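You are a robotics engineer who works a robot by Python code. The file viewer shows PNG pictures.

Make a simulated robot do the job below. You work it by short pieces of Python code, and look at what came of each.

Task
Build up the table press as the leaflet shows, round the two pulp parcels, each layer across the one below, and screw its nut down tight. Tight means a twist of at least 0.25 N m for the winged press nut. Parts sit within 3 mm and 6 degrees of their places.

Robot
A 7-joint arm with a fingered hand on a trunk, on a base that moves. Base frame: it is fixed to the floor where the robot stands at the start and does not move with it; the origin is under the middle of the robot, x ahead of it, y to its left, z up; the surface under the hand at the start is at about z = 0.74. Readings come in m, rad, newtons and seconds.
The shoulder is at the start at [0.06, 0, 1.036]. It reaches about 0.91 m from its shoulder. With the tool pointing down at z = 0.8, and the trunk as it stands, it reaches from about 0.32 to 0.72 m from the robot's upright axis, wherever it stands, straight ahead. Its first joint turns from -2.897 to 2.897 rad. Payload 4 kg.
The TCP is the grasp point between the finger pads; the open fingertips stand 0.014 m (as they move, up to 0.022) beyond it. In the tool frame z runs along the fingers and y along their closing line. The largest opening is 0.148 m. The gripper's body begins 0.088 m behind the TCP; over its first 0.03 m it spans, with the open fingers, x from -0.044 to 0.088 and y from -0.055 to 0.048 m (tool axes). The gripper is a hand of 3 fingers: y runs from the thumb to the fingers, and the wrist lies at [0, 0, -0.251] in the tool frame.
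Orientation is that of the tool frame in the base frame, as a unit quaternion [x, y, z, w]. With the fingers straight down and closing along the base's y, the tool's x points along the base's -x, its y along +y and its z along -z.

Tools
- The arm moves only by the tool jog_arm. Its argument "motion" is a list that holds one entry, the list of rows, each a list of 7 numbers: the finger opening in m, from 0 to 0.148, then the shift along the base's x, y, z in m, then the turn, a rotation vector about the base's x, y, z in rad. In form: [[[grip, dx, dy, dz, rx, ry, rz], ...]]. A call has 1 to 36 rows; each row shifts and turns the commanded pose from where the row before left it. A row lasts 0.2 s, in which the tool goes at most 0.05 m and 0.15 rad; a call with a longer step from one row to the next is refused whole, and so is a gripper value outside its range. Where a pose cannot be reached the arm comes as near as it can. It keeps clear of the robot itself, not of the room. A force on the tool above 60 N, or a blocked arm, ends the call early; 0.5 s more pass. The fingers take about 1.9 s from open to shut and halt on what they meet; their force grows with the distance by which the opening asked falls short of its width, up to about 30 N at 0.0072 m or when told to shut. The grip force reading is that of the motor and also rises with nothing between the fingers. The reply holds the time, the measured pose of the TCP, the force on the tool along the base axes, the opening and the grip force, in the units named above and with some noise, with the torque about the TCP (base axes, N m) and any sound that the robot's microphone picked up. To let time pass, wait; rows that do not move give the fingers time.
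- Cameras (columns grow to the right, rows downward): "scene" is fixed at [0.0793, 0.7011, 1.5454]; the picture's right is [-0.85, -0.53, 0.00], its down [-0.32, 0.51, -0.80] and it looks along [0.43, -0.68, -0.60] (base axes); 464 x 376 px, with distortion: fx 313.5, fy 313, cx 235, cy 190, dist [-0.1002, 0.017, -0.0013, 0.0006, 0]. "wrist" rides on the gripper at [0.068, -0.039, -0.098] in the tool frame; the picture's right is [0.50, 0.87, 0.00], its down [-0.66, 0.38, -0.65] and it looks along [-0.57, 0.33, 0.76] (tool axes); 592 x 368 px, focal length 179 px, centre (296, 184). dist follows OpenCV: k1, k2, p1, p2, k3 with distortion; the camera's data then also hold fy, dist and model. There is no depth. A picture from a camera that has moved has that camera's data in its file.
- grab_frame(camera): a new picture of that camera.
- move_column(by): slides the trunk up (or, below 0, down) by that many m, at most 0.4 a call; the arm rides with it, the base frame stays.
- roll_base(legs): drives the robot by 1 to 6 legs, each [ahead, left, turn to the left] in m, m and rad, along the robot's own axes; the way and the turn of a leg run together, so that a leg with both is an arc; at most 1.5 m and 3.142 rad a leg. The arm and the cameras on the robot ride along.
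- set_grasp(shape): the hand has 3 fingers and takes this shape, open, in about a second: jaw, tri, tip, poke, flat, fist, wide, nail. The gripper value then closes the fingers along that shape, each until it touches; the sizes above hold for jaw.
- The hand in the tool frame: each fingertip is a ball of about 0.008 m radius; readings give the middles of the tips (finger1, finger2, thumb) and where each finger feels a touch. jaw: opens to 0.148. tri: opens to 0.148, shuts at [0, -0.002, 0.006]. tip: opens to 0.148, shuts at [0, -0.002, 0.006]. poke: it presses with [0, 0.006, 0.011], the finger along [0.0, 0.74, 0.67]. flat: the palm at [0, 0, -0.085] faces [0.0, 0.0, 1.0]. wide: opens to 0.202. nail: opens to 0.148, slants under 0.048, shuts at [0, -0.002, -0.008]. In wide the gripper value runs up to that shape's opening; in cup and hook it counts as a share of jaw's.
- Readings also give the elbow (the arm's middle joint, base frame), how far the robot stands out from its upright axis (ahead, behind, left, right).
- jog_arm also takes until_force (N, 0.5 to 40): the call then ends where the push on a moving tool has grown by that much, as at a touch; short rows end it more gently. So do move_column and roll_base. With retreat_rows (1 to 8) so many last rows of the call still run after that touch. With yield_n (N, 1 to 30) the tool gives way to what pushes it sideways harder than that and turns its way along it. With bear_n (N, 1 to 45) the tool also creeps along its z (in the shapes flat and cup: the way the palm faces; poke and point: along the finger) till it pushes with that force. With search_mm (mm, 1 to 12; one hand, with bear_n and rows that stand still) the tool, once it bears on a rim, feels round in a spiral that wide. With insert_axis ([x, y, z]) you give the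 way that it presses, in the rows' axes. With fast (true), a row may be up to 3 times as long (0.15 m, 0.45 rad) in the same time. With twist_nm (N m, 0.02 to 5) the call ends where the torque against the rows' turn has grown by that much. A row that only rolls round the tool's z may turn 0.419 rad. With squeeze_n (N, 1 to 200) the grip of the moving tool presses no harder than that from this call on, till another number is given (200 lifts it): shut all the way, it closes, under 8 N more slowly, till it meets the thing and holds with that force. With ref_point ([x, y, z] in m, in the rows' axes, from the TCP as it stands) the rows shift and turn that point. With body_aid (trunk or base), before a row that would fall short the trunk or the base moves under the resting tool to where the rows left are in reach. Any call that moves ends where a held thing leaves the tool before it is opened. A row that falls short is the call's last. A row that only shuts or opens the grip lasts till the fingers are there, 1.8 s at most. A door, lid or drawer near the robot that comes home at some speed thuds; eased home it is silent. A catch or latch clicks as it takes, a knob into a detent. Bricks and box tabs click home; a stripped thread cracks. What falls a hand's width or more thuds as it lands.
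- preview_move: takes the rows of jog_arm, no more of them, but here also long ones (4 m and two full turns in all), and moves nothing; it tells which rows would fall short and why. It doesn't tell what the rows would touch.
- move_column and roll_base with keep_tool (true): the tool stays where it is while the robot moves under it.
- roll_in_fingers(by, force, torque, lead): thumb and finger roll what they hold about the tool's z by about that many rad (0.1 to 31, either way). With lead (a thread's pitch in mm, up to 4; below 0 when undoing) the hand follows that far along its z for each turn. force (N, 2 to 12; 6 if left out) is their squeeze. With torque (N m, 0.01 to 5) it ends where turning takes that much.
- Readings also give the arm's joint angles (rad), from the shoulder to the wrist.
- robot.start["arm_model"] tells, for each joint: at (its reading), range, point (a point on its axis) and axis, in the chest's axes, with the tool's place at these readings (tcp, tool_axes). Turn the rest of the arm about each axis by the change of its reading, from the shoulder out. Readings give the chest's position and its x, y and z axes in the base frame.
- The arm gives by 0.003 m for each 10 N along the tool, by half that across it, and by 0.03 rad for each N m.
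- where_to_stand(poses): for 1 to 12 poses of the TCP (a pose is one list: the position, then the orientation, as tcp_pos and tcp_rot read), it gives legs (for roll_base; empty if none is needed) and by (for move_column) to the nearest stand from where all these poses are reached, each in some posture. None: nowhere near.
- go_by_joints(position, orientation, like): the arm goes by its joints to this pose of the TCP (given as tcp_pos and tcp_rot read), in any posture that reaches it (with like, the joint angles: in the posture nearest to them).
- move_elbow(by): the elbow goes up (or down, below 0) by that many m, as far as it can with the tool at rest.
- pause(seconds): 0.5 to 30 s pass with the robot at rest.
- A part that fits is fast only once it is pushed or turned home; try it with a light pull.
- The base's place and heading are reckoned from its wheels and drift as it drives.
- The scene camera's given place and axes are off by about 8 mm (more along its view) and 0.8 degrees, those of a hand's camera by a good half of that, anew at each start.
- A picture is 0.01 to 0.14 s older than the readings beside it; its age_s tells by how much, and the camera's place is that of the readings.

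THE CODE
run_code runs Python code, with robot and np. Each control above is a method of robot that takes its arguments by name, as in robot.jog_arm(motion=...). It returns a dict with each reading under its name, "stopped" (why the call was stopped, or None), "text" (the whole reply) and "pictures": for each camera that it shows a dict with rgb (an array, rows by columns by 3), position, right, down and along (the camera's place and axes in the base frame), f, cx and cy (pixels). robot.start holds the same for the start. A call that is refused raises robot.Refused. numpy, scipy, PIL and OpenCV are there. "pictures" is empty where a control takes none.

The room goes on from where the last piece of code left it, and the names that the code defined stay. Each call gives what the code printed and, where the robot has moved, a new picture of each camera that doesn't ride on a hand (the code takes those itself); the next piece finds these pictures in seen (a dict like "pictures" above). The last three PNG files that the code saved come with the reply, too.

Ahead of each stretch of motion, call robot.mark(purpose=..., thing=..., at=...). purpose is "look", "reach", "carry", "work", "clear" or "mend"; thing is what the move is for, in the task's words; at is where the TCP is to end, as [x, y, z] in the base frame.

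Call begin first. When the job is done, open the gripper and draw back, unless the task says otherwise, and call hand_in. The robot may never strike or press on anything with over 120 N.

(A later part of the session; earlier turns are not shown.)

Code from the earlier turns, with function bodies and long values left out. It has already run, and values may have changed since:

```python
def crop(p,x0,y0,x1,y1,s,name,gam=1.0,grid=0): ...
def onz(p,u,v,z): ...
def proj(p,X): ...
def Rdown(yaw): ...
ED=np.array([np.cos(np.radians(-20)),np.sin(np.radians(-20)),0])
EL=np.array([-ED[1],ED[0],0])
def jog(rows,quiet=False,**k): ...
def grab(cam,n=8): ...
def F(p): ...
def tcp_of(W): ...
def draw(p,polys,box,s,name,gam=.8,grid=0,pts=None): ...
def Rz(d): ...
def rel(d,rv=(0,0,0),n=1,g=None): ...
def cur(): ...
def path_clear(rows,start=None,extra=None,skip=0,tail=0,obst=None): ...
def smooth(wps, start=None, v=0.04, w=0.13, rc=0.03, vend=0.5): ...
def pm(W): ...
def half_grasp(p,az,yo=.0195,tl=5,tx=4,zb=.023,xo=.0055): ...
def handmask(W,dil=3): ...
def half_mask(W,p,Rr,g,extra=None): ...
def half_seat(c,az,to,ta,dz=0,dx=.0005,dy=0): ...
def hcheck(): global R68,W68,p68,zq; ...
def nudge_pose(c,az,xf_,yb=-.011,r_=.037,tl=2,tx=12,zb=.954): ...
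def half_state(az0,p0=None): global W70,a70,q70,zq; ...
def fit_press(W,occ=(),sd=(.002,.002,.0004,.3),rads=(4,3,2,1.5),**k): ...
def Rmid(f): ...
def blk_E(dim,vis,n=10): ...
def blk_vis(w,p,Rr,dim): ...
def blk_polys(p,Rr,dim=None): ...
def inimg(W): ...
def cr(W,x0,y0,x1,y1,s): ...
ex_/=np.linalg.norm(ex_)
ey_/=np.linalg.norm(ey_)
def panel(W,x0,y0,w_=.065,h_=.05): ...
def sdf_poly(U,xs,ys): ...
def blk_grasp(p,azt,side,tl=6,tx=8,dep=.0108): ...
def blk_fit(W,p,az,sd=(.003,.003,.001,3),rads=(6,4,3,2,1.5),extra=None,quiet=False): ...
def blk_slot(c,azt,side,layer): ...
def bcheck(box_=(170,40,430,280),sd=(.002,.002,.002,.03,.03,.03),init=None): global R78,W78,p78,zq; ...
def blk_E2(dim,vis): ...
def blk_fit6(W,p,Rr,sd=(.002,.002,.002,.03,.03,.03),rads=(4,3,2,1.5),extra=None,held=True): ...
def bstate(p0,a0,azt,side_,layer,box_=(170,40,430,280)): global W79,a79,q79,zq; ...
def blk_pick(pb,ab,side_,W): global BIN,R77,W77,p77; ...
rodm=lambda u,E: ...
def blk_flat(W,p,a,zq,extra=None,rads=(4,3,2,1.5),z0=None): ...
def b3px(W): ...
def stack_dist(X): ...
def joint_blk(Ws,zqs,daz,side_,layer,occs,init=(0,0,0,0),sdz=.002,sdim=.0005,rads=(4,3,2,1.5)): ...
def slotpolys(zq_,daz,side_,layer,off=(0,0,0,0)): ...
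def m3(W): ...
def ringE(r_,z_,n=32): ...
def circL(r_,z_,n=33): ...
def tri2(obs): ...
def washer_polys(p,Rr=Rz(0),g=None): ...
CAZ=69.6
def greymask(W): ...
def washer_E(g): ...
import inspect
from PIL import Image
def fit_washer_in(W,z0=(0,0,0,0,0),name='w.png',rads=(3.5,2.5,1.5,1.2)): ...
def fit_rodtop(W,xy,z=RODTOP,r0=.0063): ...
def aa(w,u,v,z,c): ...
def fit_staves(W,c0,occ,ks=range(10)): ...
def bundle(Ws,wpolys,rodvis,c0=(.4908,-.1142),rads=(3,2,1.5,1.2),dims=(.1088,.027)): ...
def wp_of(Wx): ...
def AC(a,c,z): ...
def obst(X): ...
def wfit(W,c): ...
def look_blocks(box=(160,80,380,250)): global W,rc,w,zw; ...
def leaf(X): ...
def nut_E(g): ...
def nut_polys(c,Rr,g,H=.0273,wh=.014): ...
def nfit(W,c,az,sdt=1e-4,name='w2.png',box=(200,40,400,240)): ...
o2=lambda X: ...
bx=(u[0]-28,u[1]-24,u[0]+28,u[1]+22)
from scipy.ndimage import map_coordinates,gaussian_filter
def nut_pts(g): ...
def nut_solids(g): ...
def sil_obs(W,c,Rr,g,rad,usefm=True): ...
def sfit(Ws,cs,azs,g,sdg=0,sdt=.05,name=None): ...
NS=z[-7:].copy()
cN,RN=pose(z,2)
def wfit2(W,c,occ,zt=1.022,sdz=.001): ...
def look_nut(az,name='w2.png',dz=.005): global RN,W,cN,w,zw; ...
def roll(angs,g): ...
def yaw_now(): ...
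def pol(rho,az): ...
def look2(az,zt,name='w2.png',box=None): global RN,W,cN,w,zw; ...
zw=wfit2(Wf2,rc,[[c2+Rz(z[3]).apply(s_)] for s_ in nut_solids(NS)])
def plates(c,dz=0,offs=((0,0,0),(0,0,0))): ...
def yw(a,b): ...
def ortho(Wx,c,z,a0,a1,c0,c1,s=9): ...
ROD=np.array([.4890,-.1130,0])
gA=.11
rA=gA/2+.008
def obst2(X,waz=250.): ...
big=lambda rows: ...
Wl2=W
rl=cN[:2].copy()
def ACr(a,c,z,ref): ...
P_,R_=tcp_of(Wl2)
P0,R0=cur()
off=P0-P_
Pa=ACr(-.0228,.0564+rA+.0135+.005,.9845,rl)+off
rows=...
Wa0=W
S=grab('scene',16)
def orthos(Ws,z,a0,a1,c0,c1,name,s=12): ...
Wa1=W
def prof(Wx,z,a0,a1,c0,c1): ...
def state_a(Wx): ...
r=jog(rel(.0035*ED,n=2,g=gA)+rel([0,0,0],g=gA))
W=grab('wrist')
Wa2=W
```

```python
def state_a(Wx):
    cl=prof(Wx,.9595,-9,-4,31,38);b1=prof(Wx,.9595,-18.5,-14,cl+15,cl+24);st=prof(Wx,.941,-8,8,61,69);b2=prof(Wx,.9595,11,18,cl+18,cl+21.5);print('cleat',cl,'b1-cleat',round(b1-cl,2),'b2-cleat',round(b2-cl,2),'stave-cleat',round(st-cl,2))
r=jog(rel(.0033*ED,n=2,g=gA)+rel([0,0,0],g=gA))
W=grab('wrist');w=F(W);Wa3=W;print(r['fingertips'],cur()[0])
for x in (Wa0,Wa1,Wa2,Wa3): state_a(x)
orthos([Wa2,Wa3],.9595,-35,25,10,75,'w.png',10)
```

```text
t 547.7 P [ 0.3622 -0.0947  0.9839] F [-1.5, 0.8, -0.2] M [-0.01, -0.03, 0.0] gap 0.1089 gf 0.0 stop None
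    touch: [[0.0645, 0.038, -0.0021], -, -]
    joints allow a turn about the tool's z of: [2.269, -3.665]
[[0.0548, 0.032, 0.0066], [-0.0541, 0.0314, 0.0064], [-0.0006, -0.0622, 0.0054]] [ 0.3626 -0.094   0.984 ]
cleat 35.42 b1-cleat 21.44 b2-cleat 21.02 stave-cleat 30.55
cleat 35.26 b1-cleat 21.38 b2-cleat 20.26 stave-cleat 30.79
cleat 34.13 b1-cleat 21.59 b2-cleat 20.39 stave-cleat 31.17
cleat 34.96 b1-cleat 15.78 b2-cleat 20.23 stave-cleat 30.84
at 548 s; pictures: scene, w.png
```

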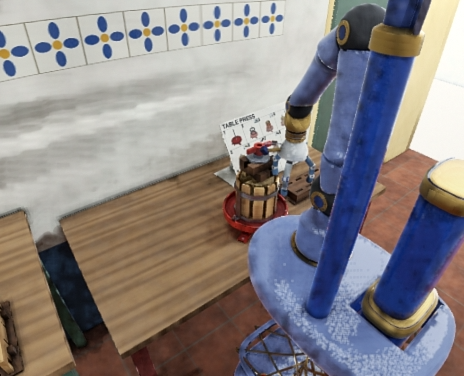

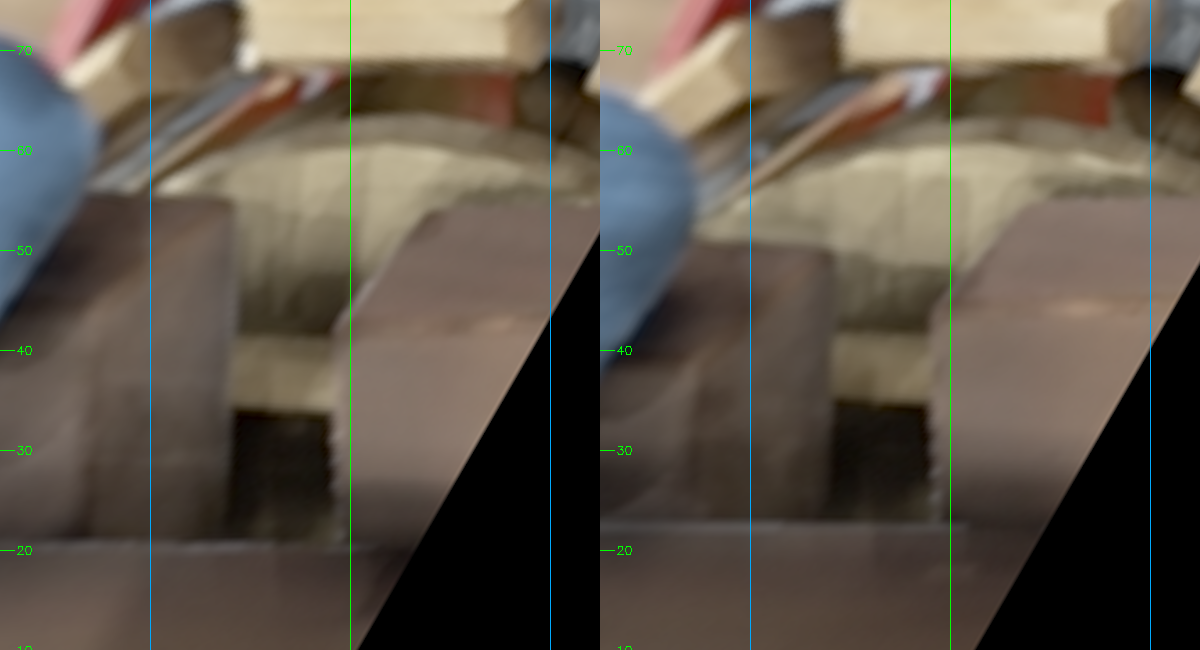

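```python
P0,R0=cur()
Pc=AC(-.027,-.056-.074-.005,.9845)
robot.mark(purpose="mend",thing="lower block",at=list(map(float,Pc)))
rows=smooth([(P0-.008*ED+[0,0,.004],R0,gA),(P0-.008*ED+[0,0,.06],Rdown(193),gA),(AC(-.024,.11,1.092),Rdown(202),gA),(AC(-.028,.05,1.105),Rdown(212),gA),(AC(-.035,-.008,1.105),Rdown(222),gA)],v=.035)
print(len(rows),path_clear(rows,obst=obst2).round(3))
r=jog(rows)
az=look2(-109.6,1.062);Wl3=W;rl=cN[:2].copy()
def ov(box,s=6):
    zz=np.array([*rl,.795,CAZ])
    draw(w,slotpolys(zz,0,1,1)[1:2]+slotpolys(zz,0,-1,1)[1:2]+slotpolys(zz,-90,1,0)[1:2]+slotpolys(zz,-90,-1,0)[1:2],box,s,'w.png',gam=.6,grid=10);crop(W,*box,s,'w2.png',gam=.6,grid=10)
ov((205,0,395,170))
```

```text
9 [-0.     0.004  0.011  0.021  0.023  0.028  0.034  0.029  0.023  0.021  0.02   0.023  0.025  0.027  0.03   0.037  0.041  0.037]
t 550.0 P [ 0.4847 -0.1483  1.104 ] F [0.3, 0.0, -0.5] M [-0.01, -0.05, 0.0] gap 0.1094 gf 0.0 stop None
    joints allow a turn about the tool's z of: [2.967, -3.142]
top [ 0.4884 -0.115   1.0631] in tool [ 0.0245 -0.0218  0.0421] bottom in tool [ 0.0254 -0.0208  0.0709] az -109.6 tilt [-0.43 -2.62] +- [0.37 0.49] n 131
top [ 0.4883 -0.1151  1.063 ] in tool [ 0.0244 -0.0218  0.0422] bottom in tool [ 0.0254 -0.0207  0.071 ] az -109.7 tilt [-0.54 -2.86] +- [0.4  0.46] n 127
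fit [ 0.4898 -0.1149  1.0224] 
  sd [0.0001 0.0001 0.0002] n [77] med 0.13
gap to washer 0.0009 tcp-nut [-0.0035 -0.0325  0.0423]
at 550 s; pictures: scene, w.png, w2.png
```

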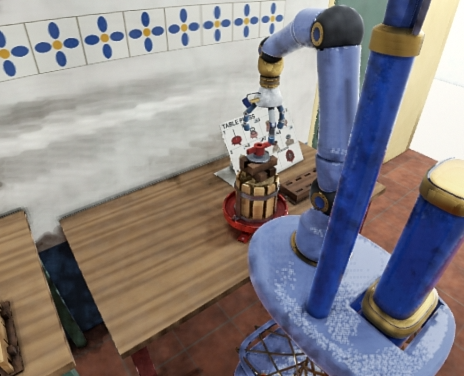

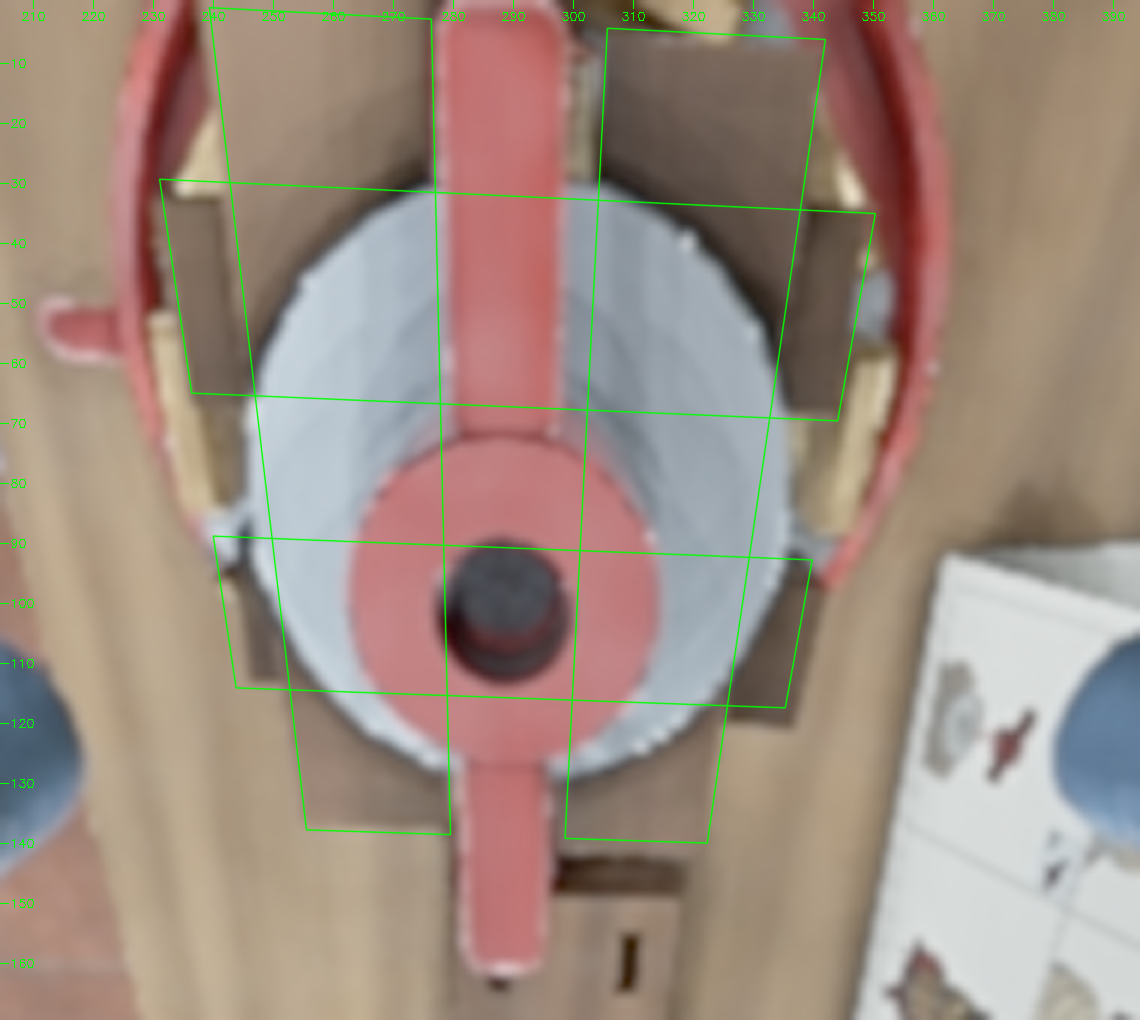

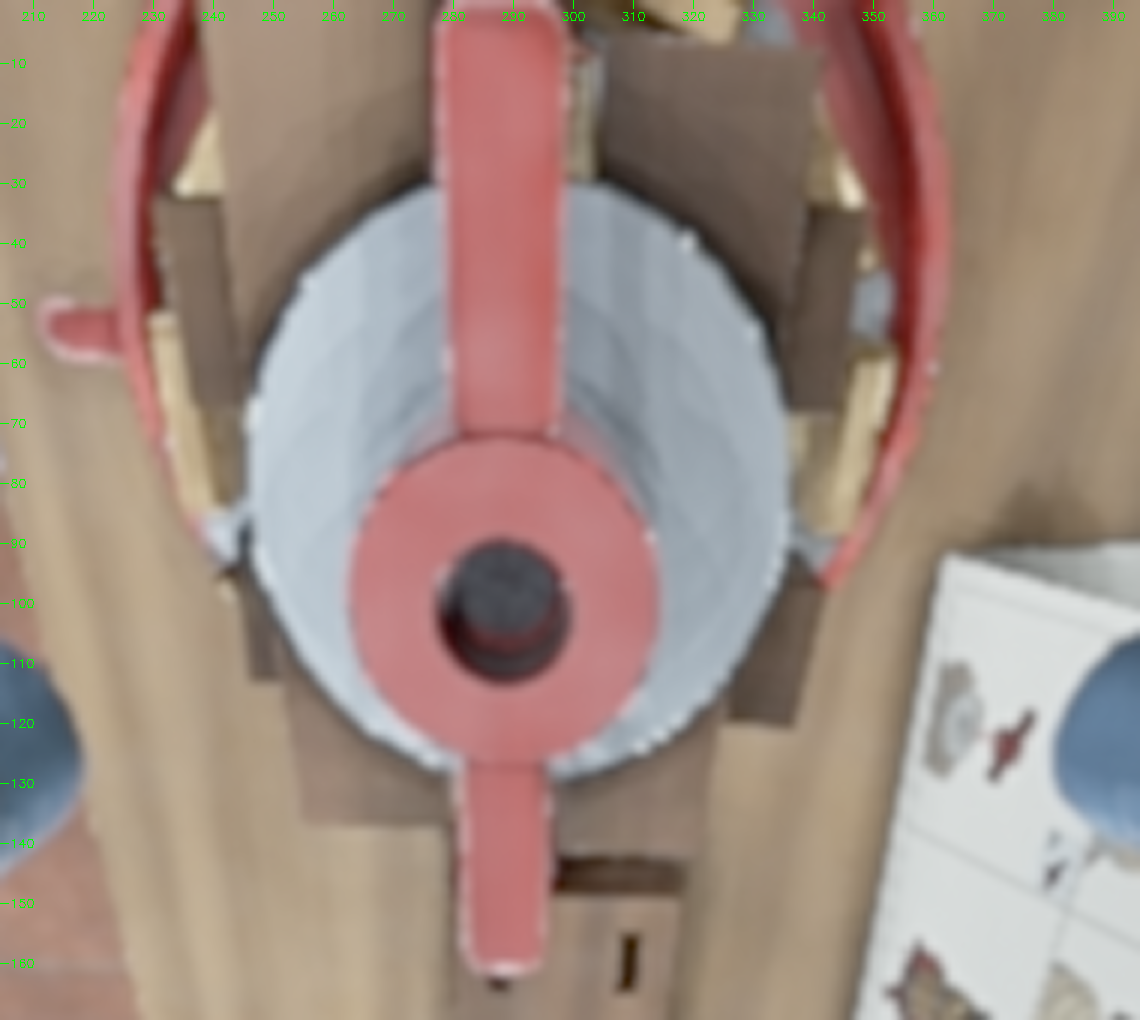

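```python
z,_=sfit([Wl3],[cN],[-109.6],NS,sdt=1e-4);rl=z[:2].copy();print('rod',aa(w,288.6,98,z[2]-.0112,rl).round(1),'washer',Rz(CAZ).inv().apply([*(zw[:2]-rl),0]))
print('b1 near-out, far-out',[aa(w,*u,.9865,rl).round(1) for u in[(246.2,113),(336.8,120.5)]])
print('b2',[aa(w,*u,.9865,rl).round(1) for u in[(231,32.3),(349,34.3),(236.5,67),(344,68.3)]])
print('b3',[aa(w,*u,1.0133,rl).round(1) for u in[(254.5,136.8),(279,137.5),(239.5,8)]],'b4',[aa(w,*u,1.0133,rl).round(1) for u in[(305,6.5),(341.5,8.5),(321,142.3)]])
Image.fromarray(np.hstack([ortho(Wl3,rl,z_,-70,70,-70,70,5) for z_ in(.9865,1.0133)])).save('w.png')
```

```text
top [ 0.4886 -0.1152  1.0628] in tool [ 0.0246 -0.0216  0.0424] bottom in tool [ 0.0247 -0.0215  0.0712] az -110.2 tilt [-0. -0.] +- [0.01 0.01] n 146
rod [-0.5  0.4] washer [ 0.0007 -0.001   0.    ]
b1 near-out, far-out [array([-36.4,  51.6]), array([-41.4, -56.3])]
b2 [array([35.8, 55. ]), array([ 38.3, -52.5]), array([ 9.1, 54.8]), array([ 11.9, -53.5])]
b3 [array([-52.9,  39.1]), array([-52.7,  11.7]), array([50.4, 38.6])] b4 [array([ 52.9, -10. ]), array([ 52.9, -37.3]), array([-56.9, -36.2])]
at 550 s; pictures: w.png
```

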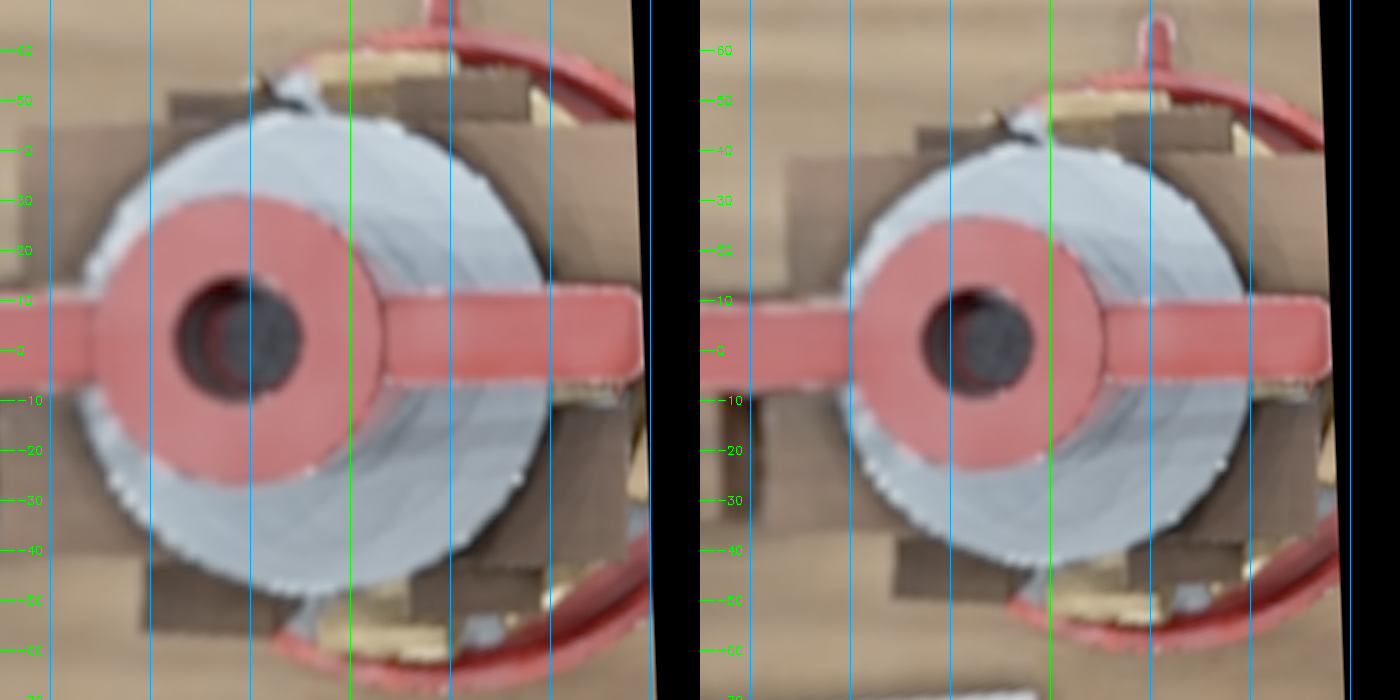

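```python
P_,R_=tcp_of(Wl3);P0,R0=cur();off=P0-P_;ROD=np.array([*(rl+off[:2]),0]);print(ROD,off)
Rq=Rdown(280);Pq=AC(-.0562-.074-.0045,-.0255,1.011)
robot.mark(purpose="mend",thing="far upper block",at=list(map(float,Pq)))
rows=smooth([(AC(-.11,-.022,1.098),Rdown(262),gA),(AC(-.142,-.0255,1.06),Rdown(279),gA),(AC(-.139,-.0255,1.03),Rq,gA),(Pq,Rq,gA)],v=.025,vend=.35)
print(len(rows),path_clear(rows,obst=obst2).round(3),path_clear(rows,obst=leaf).min());print(robot.preview_move(motion=[rows])['text'])
```

```text
[ 0.4886 -0.1155  0.    ] [-0.0001 -0.0004 -0.0006]
12 [0.037 0.037 0.039 0.042 0.042 0.041 0.041 0.04  0.04  0.041 0.04  0.038 0.033 0.029 0.024 0.021 0.021 0.022 0.021 0.02  0.012 0.008 0.007 0.006] 0.05222984148821421
every row is in reach
fingertips at the last pose, as now bent (base frame): [[0.486, -0.191, 1.006], [0.504, -0.298, 1.005], [0.402, -0.262, 1.005]]
at 550 s; pictures: scene
```

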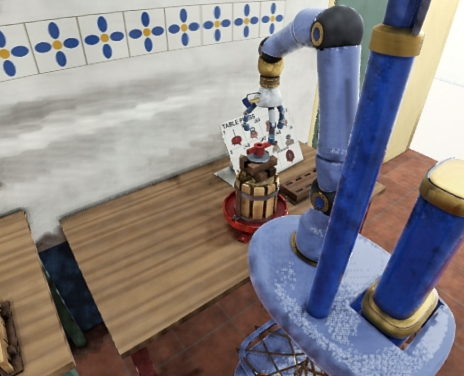

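```python
r=jog(rows)
W=grab('wrist');w=F(W);Wq0=W;print(r['fingertips'],Rz(CAZ).inv().apply(cur()[0]-ROD))
crop(W,330,0,592,230,4,'w.png',gam=.6,grid=20)
orthos([Wq0],1.0133,-80,0,-45,50,'w2.png',10)
```

```text
t 552.6 P [ 0.4632 -0.2509  1.0091] F [-0.3, -0.4, 0.3] M [-0.02, -0.02, 0.01] gap 0.1094 gf 0.1 stop None
    joints allow a turn about the tool's z of: [4.887, -2.793]
[[0.055, 0.0316, 0.0054], [-0.0541, 0.0314, 0.0064], [0.0, -0.0623, 0.0064]] [-0.1352 -0.0233  1.0102]
at 553 s; pictures: scene, w.png, w2.png
```

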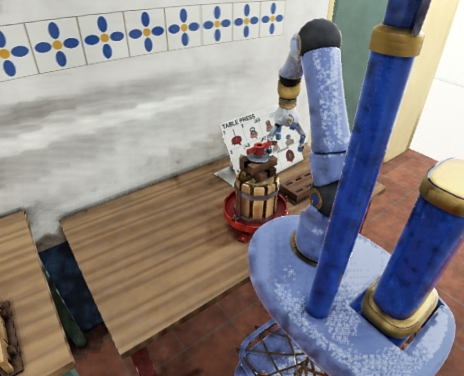

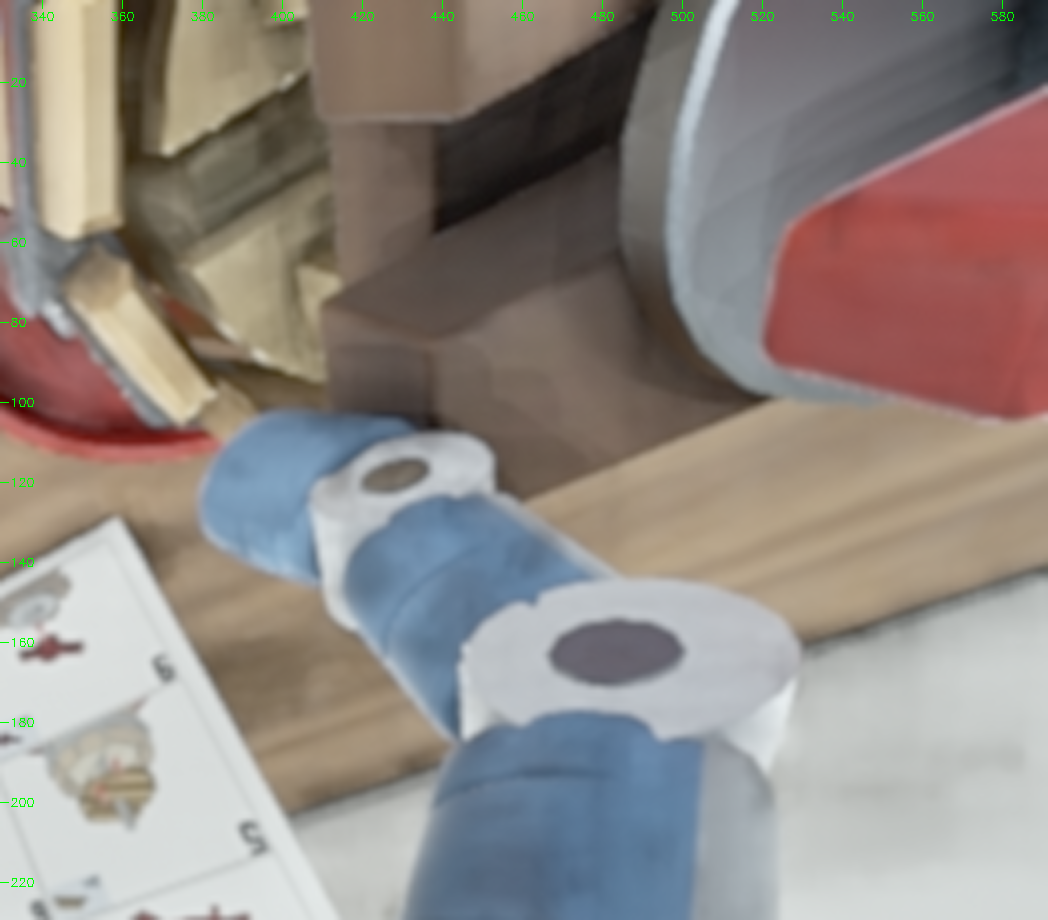

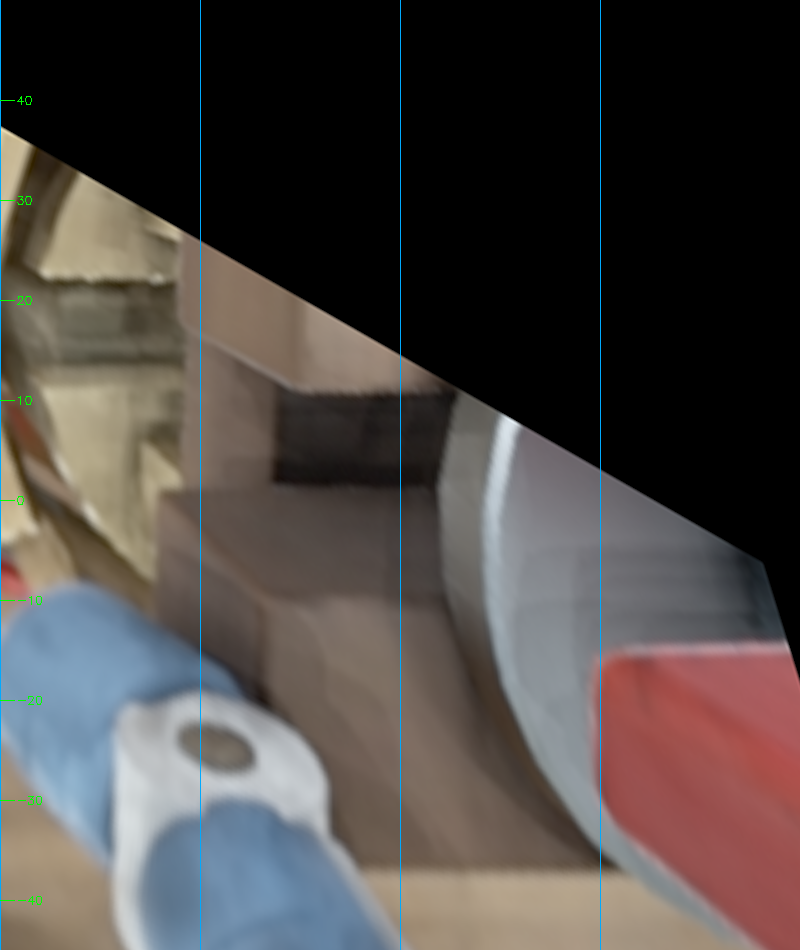

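```python
def profA(Wx,z,c0,c1,a0,a1):
    C,A=np.meshgrid(np.linspace(c0,c1,15),np.arange(a0,a1,.1));X=ROD+[0,0,z]+Rz(CAZ).apply(np.c_[A.ravel(),C.ravel(),0*A.ravel()]*1e-3);u=proj(F(Wx),X)
    I=np.stack([map_coordinates(Wx['rgb'][...,k],[u[:,1],u[:,0]],order=3).reshape(A.shape).mean(1) for k in range(3)],1);g_=np.linalg.norm(np.gradient(I,axis=0),axis=1);k=g_.argmax();wt=np.clip(g_-.6*g_[k],0,None)*(abs(A[:,0]-A[k,0])<1.2)
    return round(float((wt*A[:,0]).sum()/wt.sum()),2)
def state_q(Wx):
    b4=profA(Wx,.9865,-19,-13,-59,-48);b3=profA(Wx,.9865,13,19,-56,-46);t=Rz(CAZ).inv().apply(tcp_of(Wx)[0]-ROD)*1e3
    print('b4',b4,'b3',b3,'diff',round(b4-b3,2),'tcp to end',round(b4-t[0],1));return b4-t[0]
gq=state_q(Wq0)
EA=Rz(CAZ).apply([1,0,0]);EC=Rz(CAZ).apply([0,1,0])
st=float(np.clip((gq-74.5)*1e-3,.002,.007))
r=jog(rel(st*EA,n=3,g=gA)+rel([0,0,0],g=gA));W=grab('wrist');Wq1=W;print(st);state_q(W)
orthos([Wq0,Wq1],.9865,-75,-25,-35,30,'w2.png',10)
```

```text
b4 -53.72 b3 -51.25 diff -2.47 tcp to end 81.0
t 553.6 P [ 0.466  -0.2444  1.0106] F [-0.6, -0.6, 0.3] M [0.0, -0.02, 0.01] gap 0.1094 gf 0.0 stop None
    touch: [[0.0636, 0.0374, -0.0033], -, -]
    joints allow a turn about the tool's z of: [4.887, -2.094]
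0.006493347361602161
b4 -53.89 b3 -51.23 diff -2.66 tcp to end 74.1
at 554 s; pictures: scene, w2.png
```

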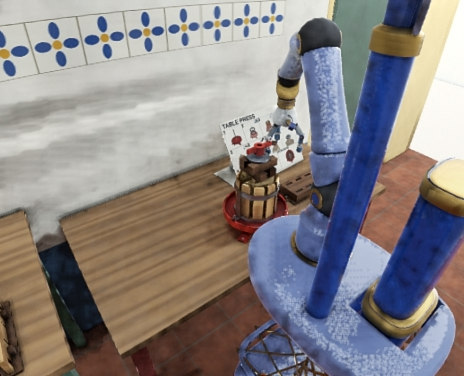

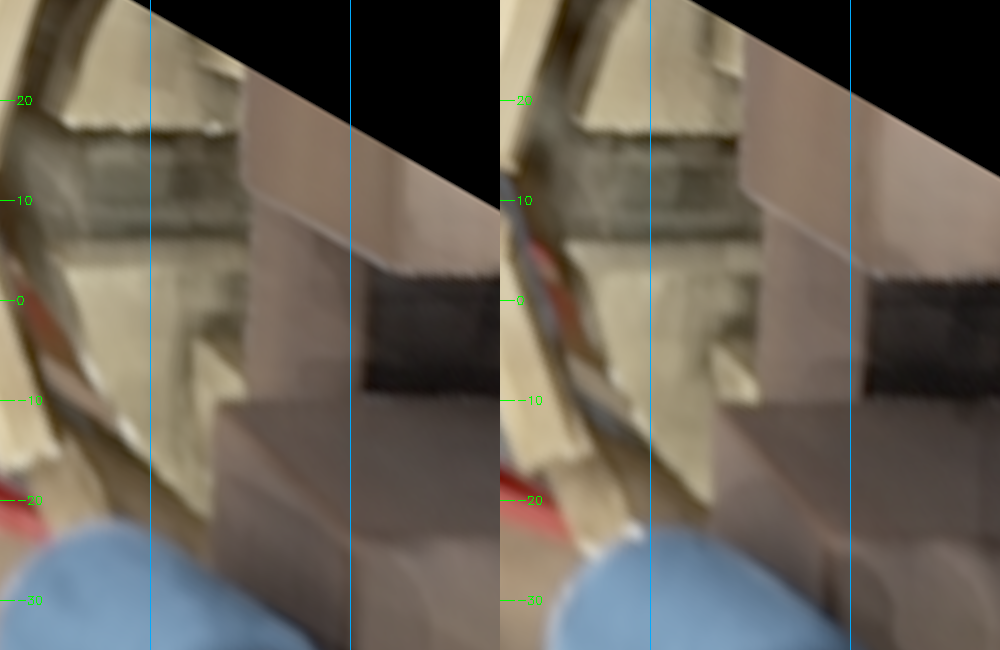

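```python
r=jog(rel(.0018*EA,n=2,g=gA)+rel([0,0,0],g=gA));W=grab('wrist');Wq2=W;state_q(W)
orthos([Wq1,Wq2],.9865,-75,-25,-35,30,'w2.png',10)
```

```text
t 554.3 P [ 0.4665 -0.2454  1.0105] F [-0.2, -1.2, 0.9] M [0.02, 0.0, -0.01] gap 0.11 gf 0.1 stop None
    touch: [[0.0638, 0.0378, -0.0026], -, -]
    joints allow a turn about the tool's z of: [4.887, -2.094]
b4 -55.39 b3 -52.85 diff -2.54 tcp to end 73.6
at 554 s; pictures: scene, w2.png
```

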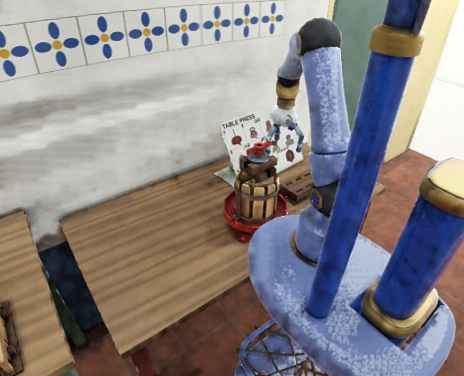

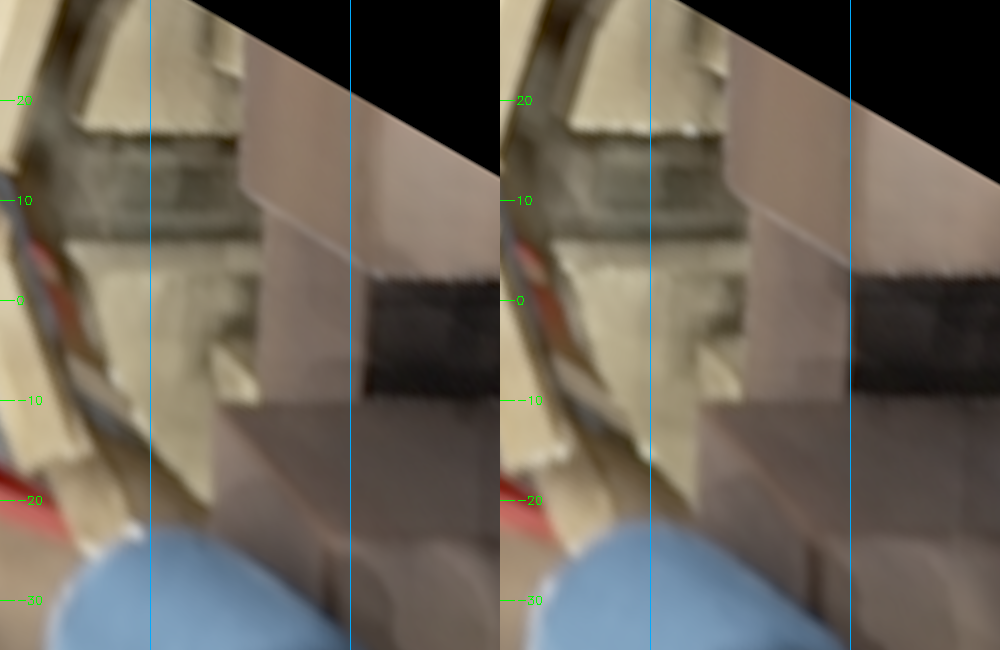

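```python
r=jog(rel(.0012*EA,n=1,g=gA)+rel([0,0,0],g=gA));W=grab('wrist');Wq3=W;state_q(W)
orthos([Wq2,Wq3],.9865,-75,-25,-35,30,'w2.png',10)
```

```text
t 554.8 P [ 0.4679 -0.2432  1.011 ] F [-1.2, -1.6, 0.4] M [-0.02, 0.0, 0.04] gap 0.1089 gf 0.2 stop None
    touch: [[0.0643, 0.0371, -0.0032], -, -]
    joints allow a turn about the tool's z of: [4.887, -2.094]
b4 -52.13 b3 -52.38 diff 0.25 tcp to end 73.6
at 555 s; pictures: scene, w2.png
```

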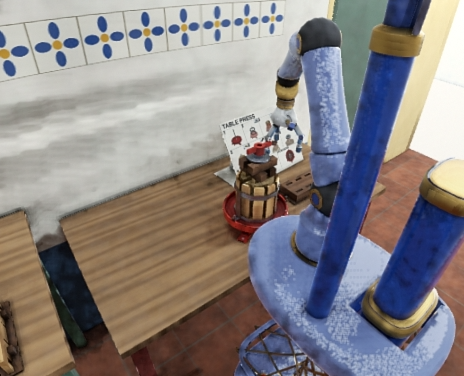

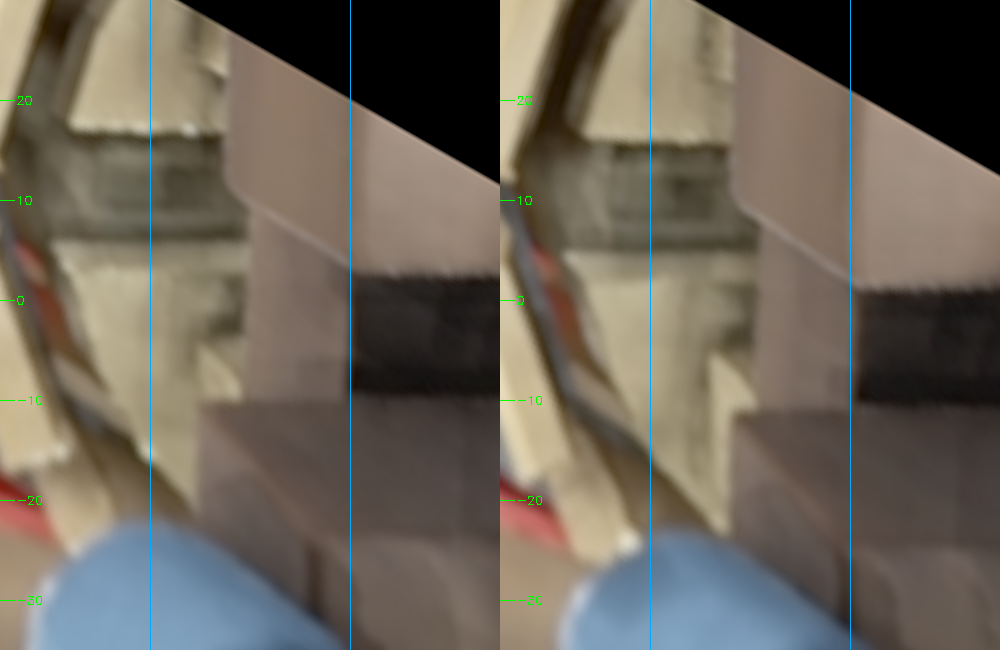

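```python
Rc=Rdown(250);Pc=AC(-.0285,-.0569-.074-.0045,.985)
robot.mark(purpose="mend",thing="lower block",at=list(map(float,Pc)))
P0,R0=cur()
rows=smooth([(AC(-.138,-.03,1.011),Rdown(279),gA),(AC(-.135,-.085,1.003),Rdown(270),gA),(AC(-.09,-.138,.99),Rdown(258),gA),(AC(-.04,-.142,.985),Rdown(251),gA),(Pc,Rc,gA)],v=.03,vend=.3)
print(len(rows),path_clear(rows,obst=obst2).round(3));print(robot.preview_move(motion=[rows])['text'])
# leaflet's top edge from the last picture
wq=F(Wq0);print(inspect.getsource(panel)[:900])
```

```text
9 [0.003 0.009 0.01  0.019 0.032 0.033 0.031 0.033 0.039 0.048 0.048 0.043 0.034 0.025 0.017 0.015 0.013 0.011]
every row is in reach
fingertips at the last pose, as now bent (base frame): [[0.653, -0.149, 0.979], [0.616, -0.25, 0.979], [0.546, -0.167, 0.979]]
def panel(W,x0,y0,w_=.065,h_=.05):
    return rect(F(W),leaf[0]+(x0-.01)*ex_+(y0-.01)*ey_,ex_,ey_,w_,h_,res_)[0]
at 555 s; pictures: scene
```

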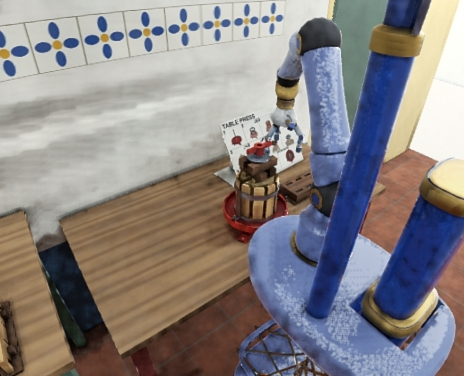

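```python
print(ex_,ey_,ey_@ED,ey_[2])
b0=onz(wq,358.5,128.5,.7445);print('bottom corner',b0,b0@ED,b0@EL)
nrm=np.cross(ex_,ey_);nrm*=-np.sign(nrm@ED);print(nrm)
print(path_clear(rows,obst=lambda X:(X-b0)@nrm).round(3))
```

```text
[-0.28 -0.96  0.  ] [-0.4339  0.1266 -0.892 ] -0.45104013462104986 -0.8920165947881261
bottom corner [ 0.6175 -0.2308  0.7445] 0.6592099522422398 -0.005661431139801541
[-0.8563  0.2498  0.452 ]
[0.185 0.183 0.172 0.161 0.15  0.139 0.13  0.121 0.113 0.104 0.096 0.089 0.088 0.087 0.085 0.083 0.085 0.086]
at 555 s; pictures: none, as the robot has not moved
```

```python
r=jog(rows)
W=grab('wrist');w=F(W);Wc0=W;print(r['fingertips'],Rz(CAZ).inv().apply(tcp_of(W)[0]-ROD))
crop(W,20,0,282,230,4,'w.png',gam=.6,grid=20)
orthos([Wc0],.9595,-45,30,-78,-15,'w2.png',12)
```

```text
t 557.1 P [ 0.6061 -0.1886  0.9859] F [1.0, -0.2, -0.2] M [0.01, -0.02, 0.01] gap 0.1098 gf 0.0 stop None
    joints allow a turn about the tool's z of: [4.014, -3.491]
[[0.053, 0.0314, 0.0057], [-0.0541, 0.0314, 0.0064], [0.0, -0.0623, 0.0064]] [-0.027  -0.1342  0.987 ]
at 557 s; pictures: scene, w.png, w2.png
```

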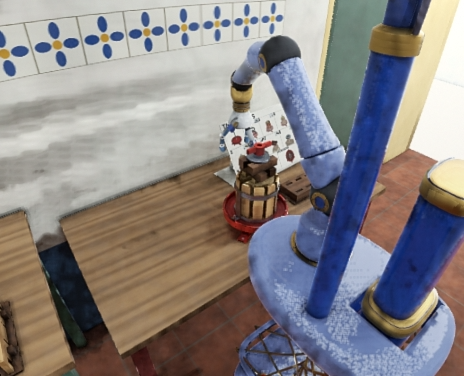

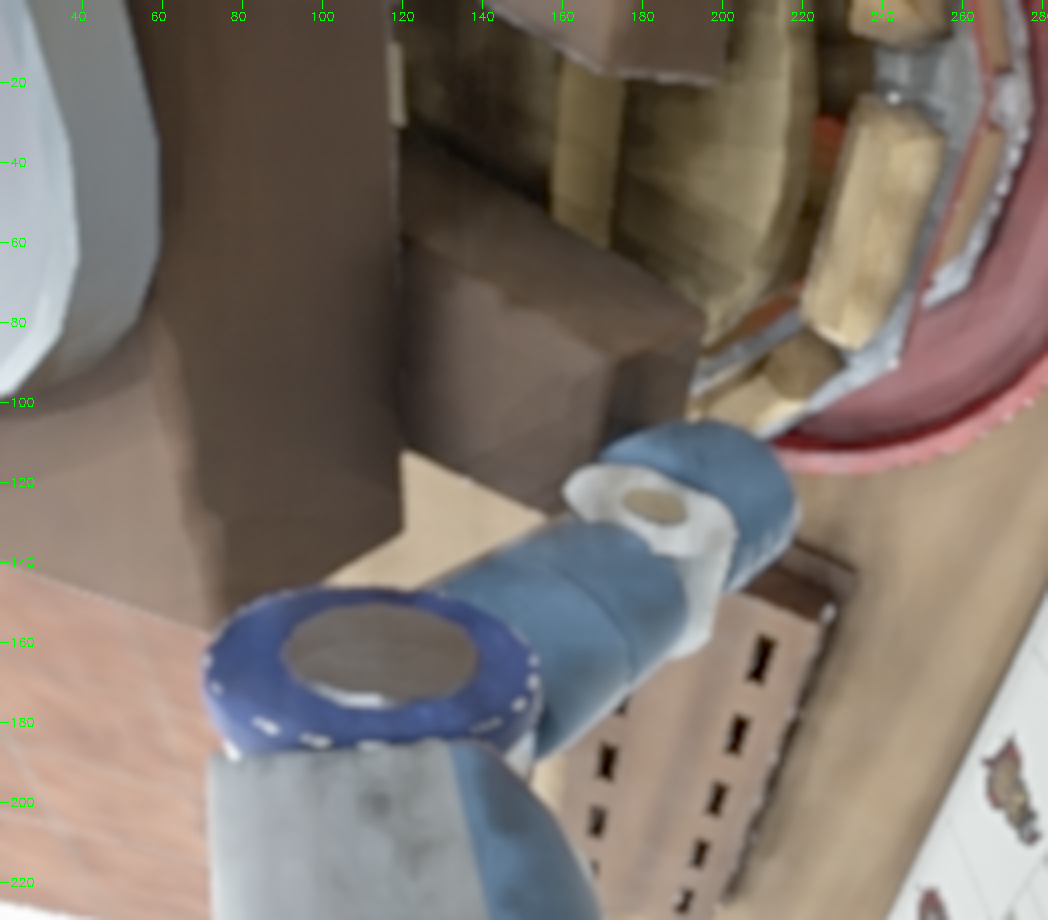

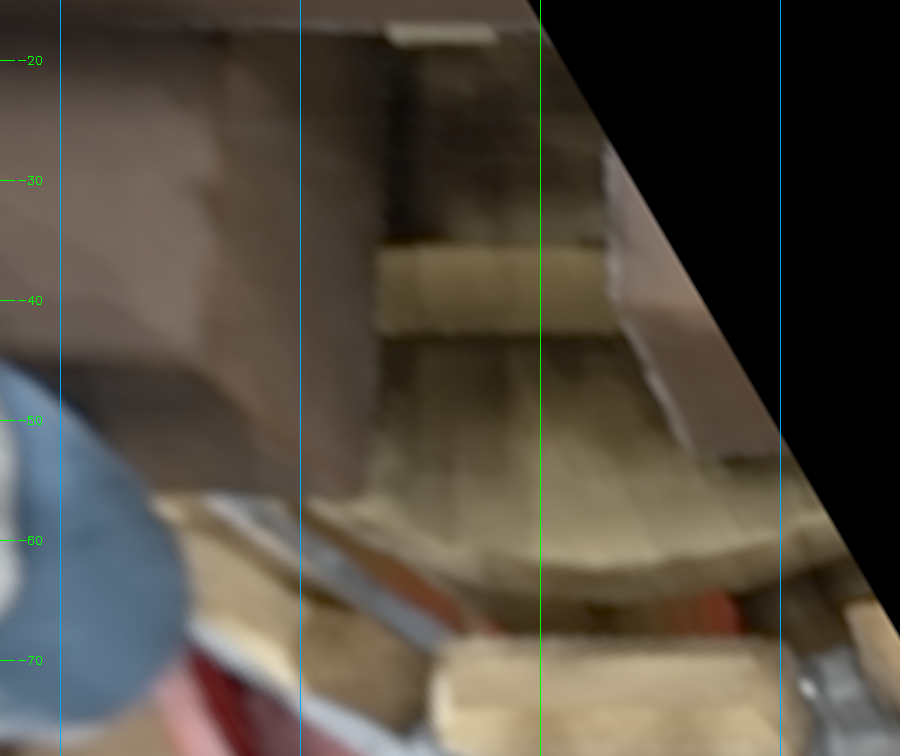

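```python
def state_c(Wx):
    cl=prof(Wx,.9595,-8,2,-39,-31);b1=prof(Wx,.9595,-31,-26,cl-24,cl-14);b2=prof(Wx,.9595,14,18,cl-19.3,cl-15.5);inn=profA(Wx,.9595,cl-6,cl-1.5,-17,-7);i2=profA(Wx,.9595,cl-5,cl-1.5,2,10)
    t=Rz(CAZ).inv().apply(tcp_of(Wx)[0]-ROD)*1e3;print('cleat',cl,'b1-cleat',round(b1-cl,2),'b2-cleat',round(b2-cl,2),'b1 inner side',inn,'tcp to end',round(b1-t[1],1))
state_c(Wc0)
r=jog(rel(.004*EC,n=2,g=gA)+rel([0,0,0],g=gA));W=grab('wrist');Wc1=W;state_c(W)
orthos([Wc0,Wc1],.9595,-40,22,-72,-15,'w2.png',10)
```

```text
cleat -35.66 b1-cleat -20.6 b2-cleat -17.62 b1 inner side -13.57 tcp to end 77.9
t 557.7 P [ 0.5998 -0.1875  0.9856] F [-0.1, -0.9, 0.9] M [0.01, 0.01, -0.03] gap 0.1098 gf 0.1 stop None
    joints allow a turn about the tool's z of: [4.014, -3.491]
cleat -37.96 b1-cleat -20.26 b2-cleat -18.58 b1 inner side -12.57 tcp to end 72.5
at 558 s; pictures: scene, w2.png
```

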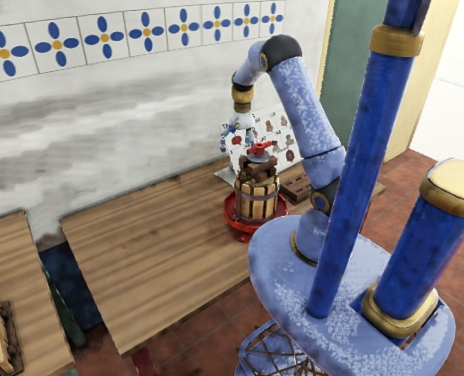

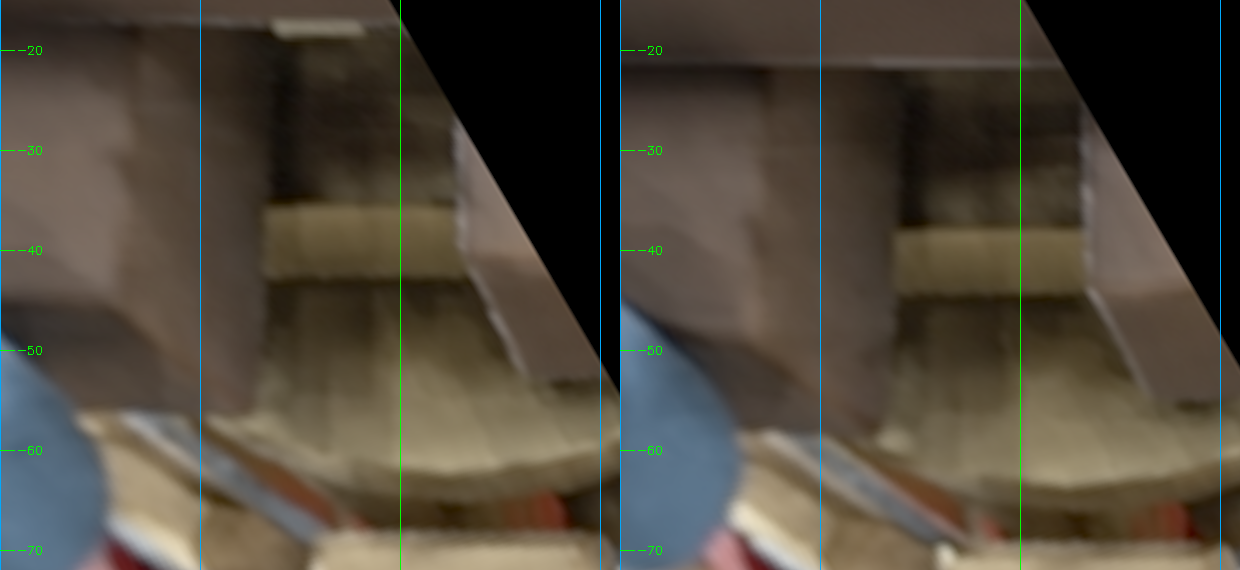

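```python
r=jog(rel(.0022*EC+.002*EA,n=2,g=gA)+rel([0,0,0],g=gA));W=grab('wrist');Wc2=W;state_c(W)
orthos([Wc1,Wc2],.9595,-40,22,-72,-15,'w2.png',10)
```

```text
t 558.5 P [ 0.6012 -0.1867  0.9864] F [1.0, -0.1, -0.3] M [-0.02, 0.02, -0.02] gap 0.1098 gf 0.0 stop None
    joints allow a turn about the tool's z of: [4.014, -3.491]
cleat -38.69 b1-cleat -23.73 b2-cleat -18.9 b1 inner side -13.03 tcp to end 67.7
at 559 s; pictures: scene, w2.png
```

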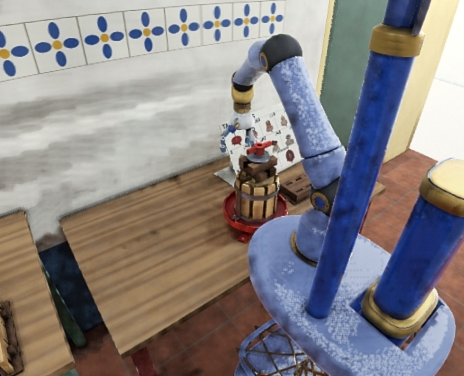

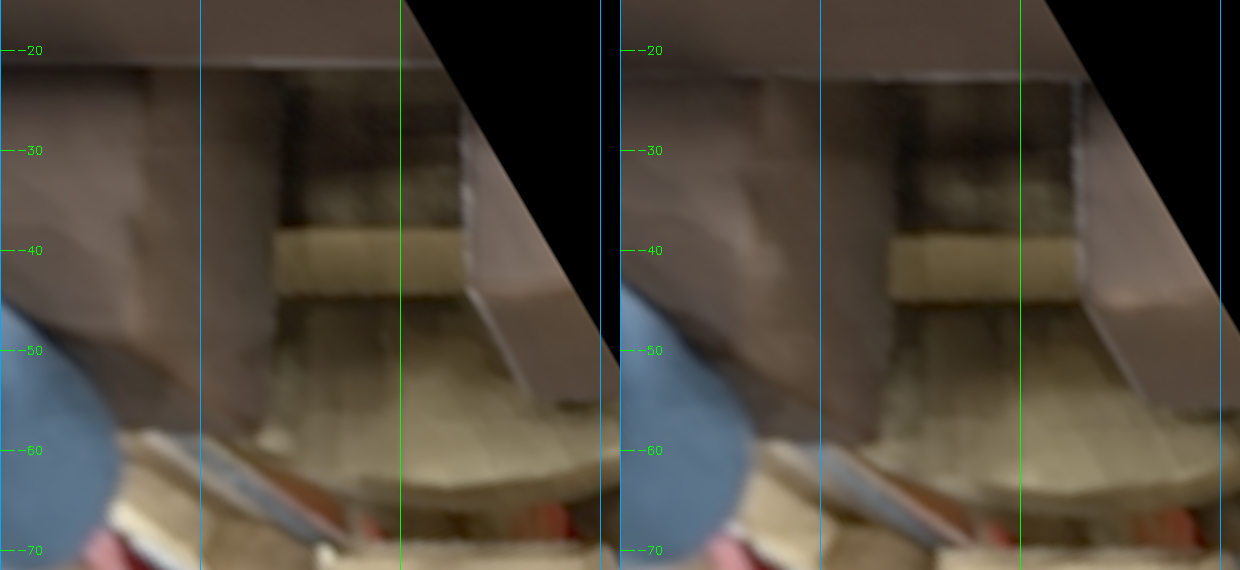

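```python
def state_c(Wx):
    cl=prof(Wx,.9595,-8,2,-41,-31);b1=prof(Wx,.9595,-24.5,-20,cl-21.6,cl-14);inn=profA(Wx,.9595,cl-5.5,cl-1.5,-17,-7);i2=profA(Wx,.9595,cl-5,cl-1.5,2,10)
    t=Rz(CAZ).inv().apply(tcp_of(Wx)[0]-ROD)*1e3;print('cleat',cl,'b1-cleat',round(b1-cl,2),'b1 inner side',inn,'tcp to end',round(b1-t[1],1))
r=jog(rel(.0016*EC+.0013*EA,n=1,g=gA)+rel([0,0,0],g=gA));W=grab('wrist');Wc3=W
for x in (Wc0,Wc1,Wc2,Wc3): state_c(x)
orthos([Wc2,Wc3],.9595,-40,22,-72,-15,'w2.png',10)
```

```text
t 559.4 P [ 0.6005 -0.1836  0.985 ] F [0.7, -0.5, -0.4] M [-0.01, -0.03, 0.04] gap 0.1091 gf 0.1 stop None
    touch: [-, -, [0.0003, -0.0709, 0.0001]]
    joints allow a turn about the tool's z of: [4.014, -3.491]
cleat -35.66 b1-cleat -20.86 b1 inner side -13.55 tcp to end 77.7
cleat -37.96 b1-cleat -20.54 b1 inner side -12.59 tcp to end 72.2
cleat -38.69 b1-cleat -20.69 b1 inner side -13.05 tcp to end 70.7
cleat -37.89 b1-cleat -20.7 b1 inner side -13.46 tcp to end 69.8
at 559 s; pictures: scene, w2.png
```

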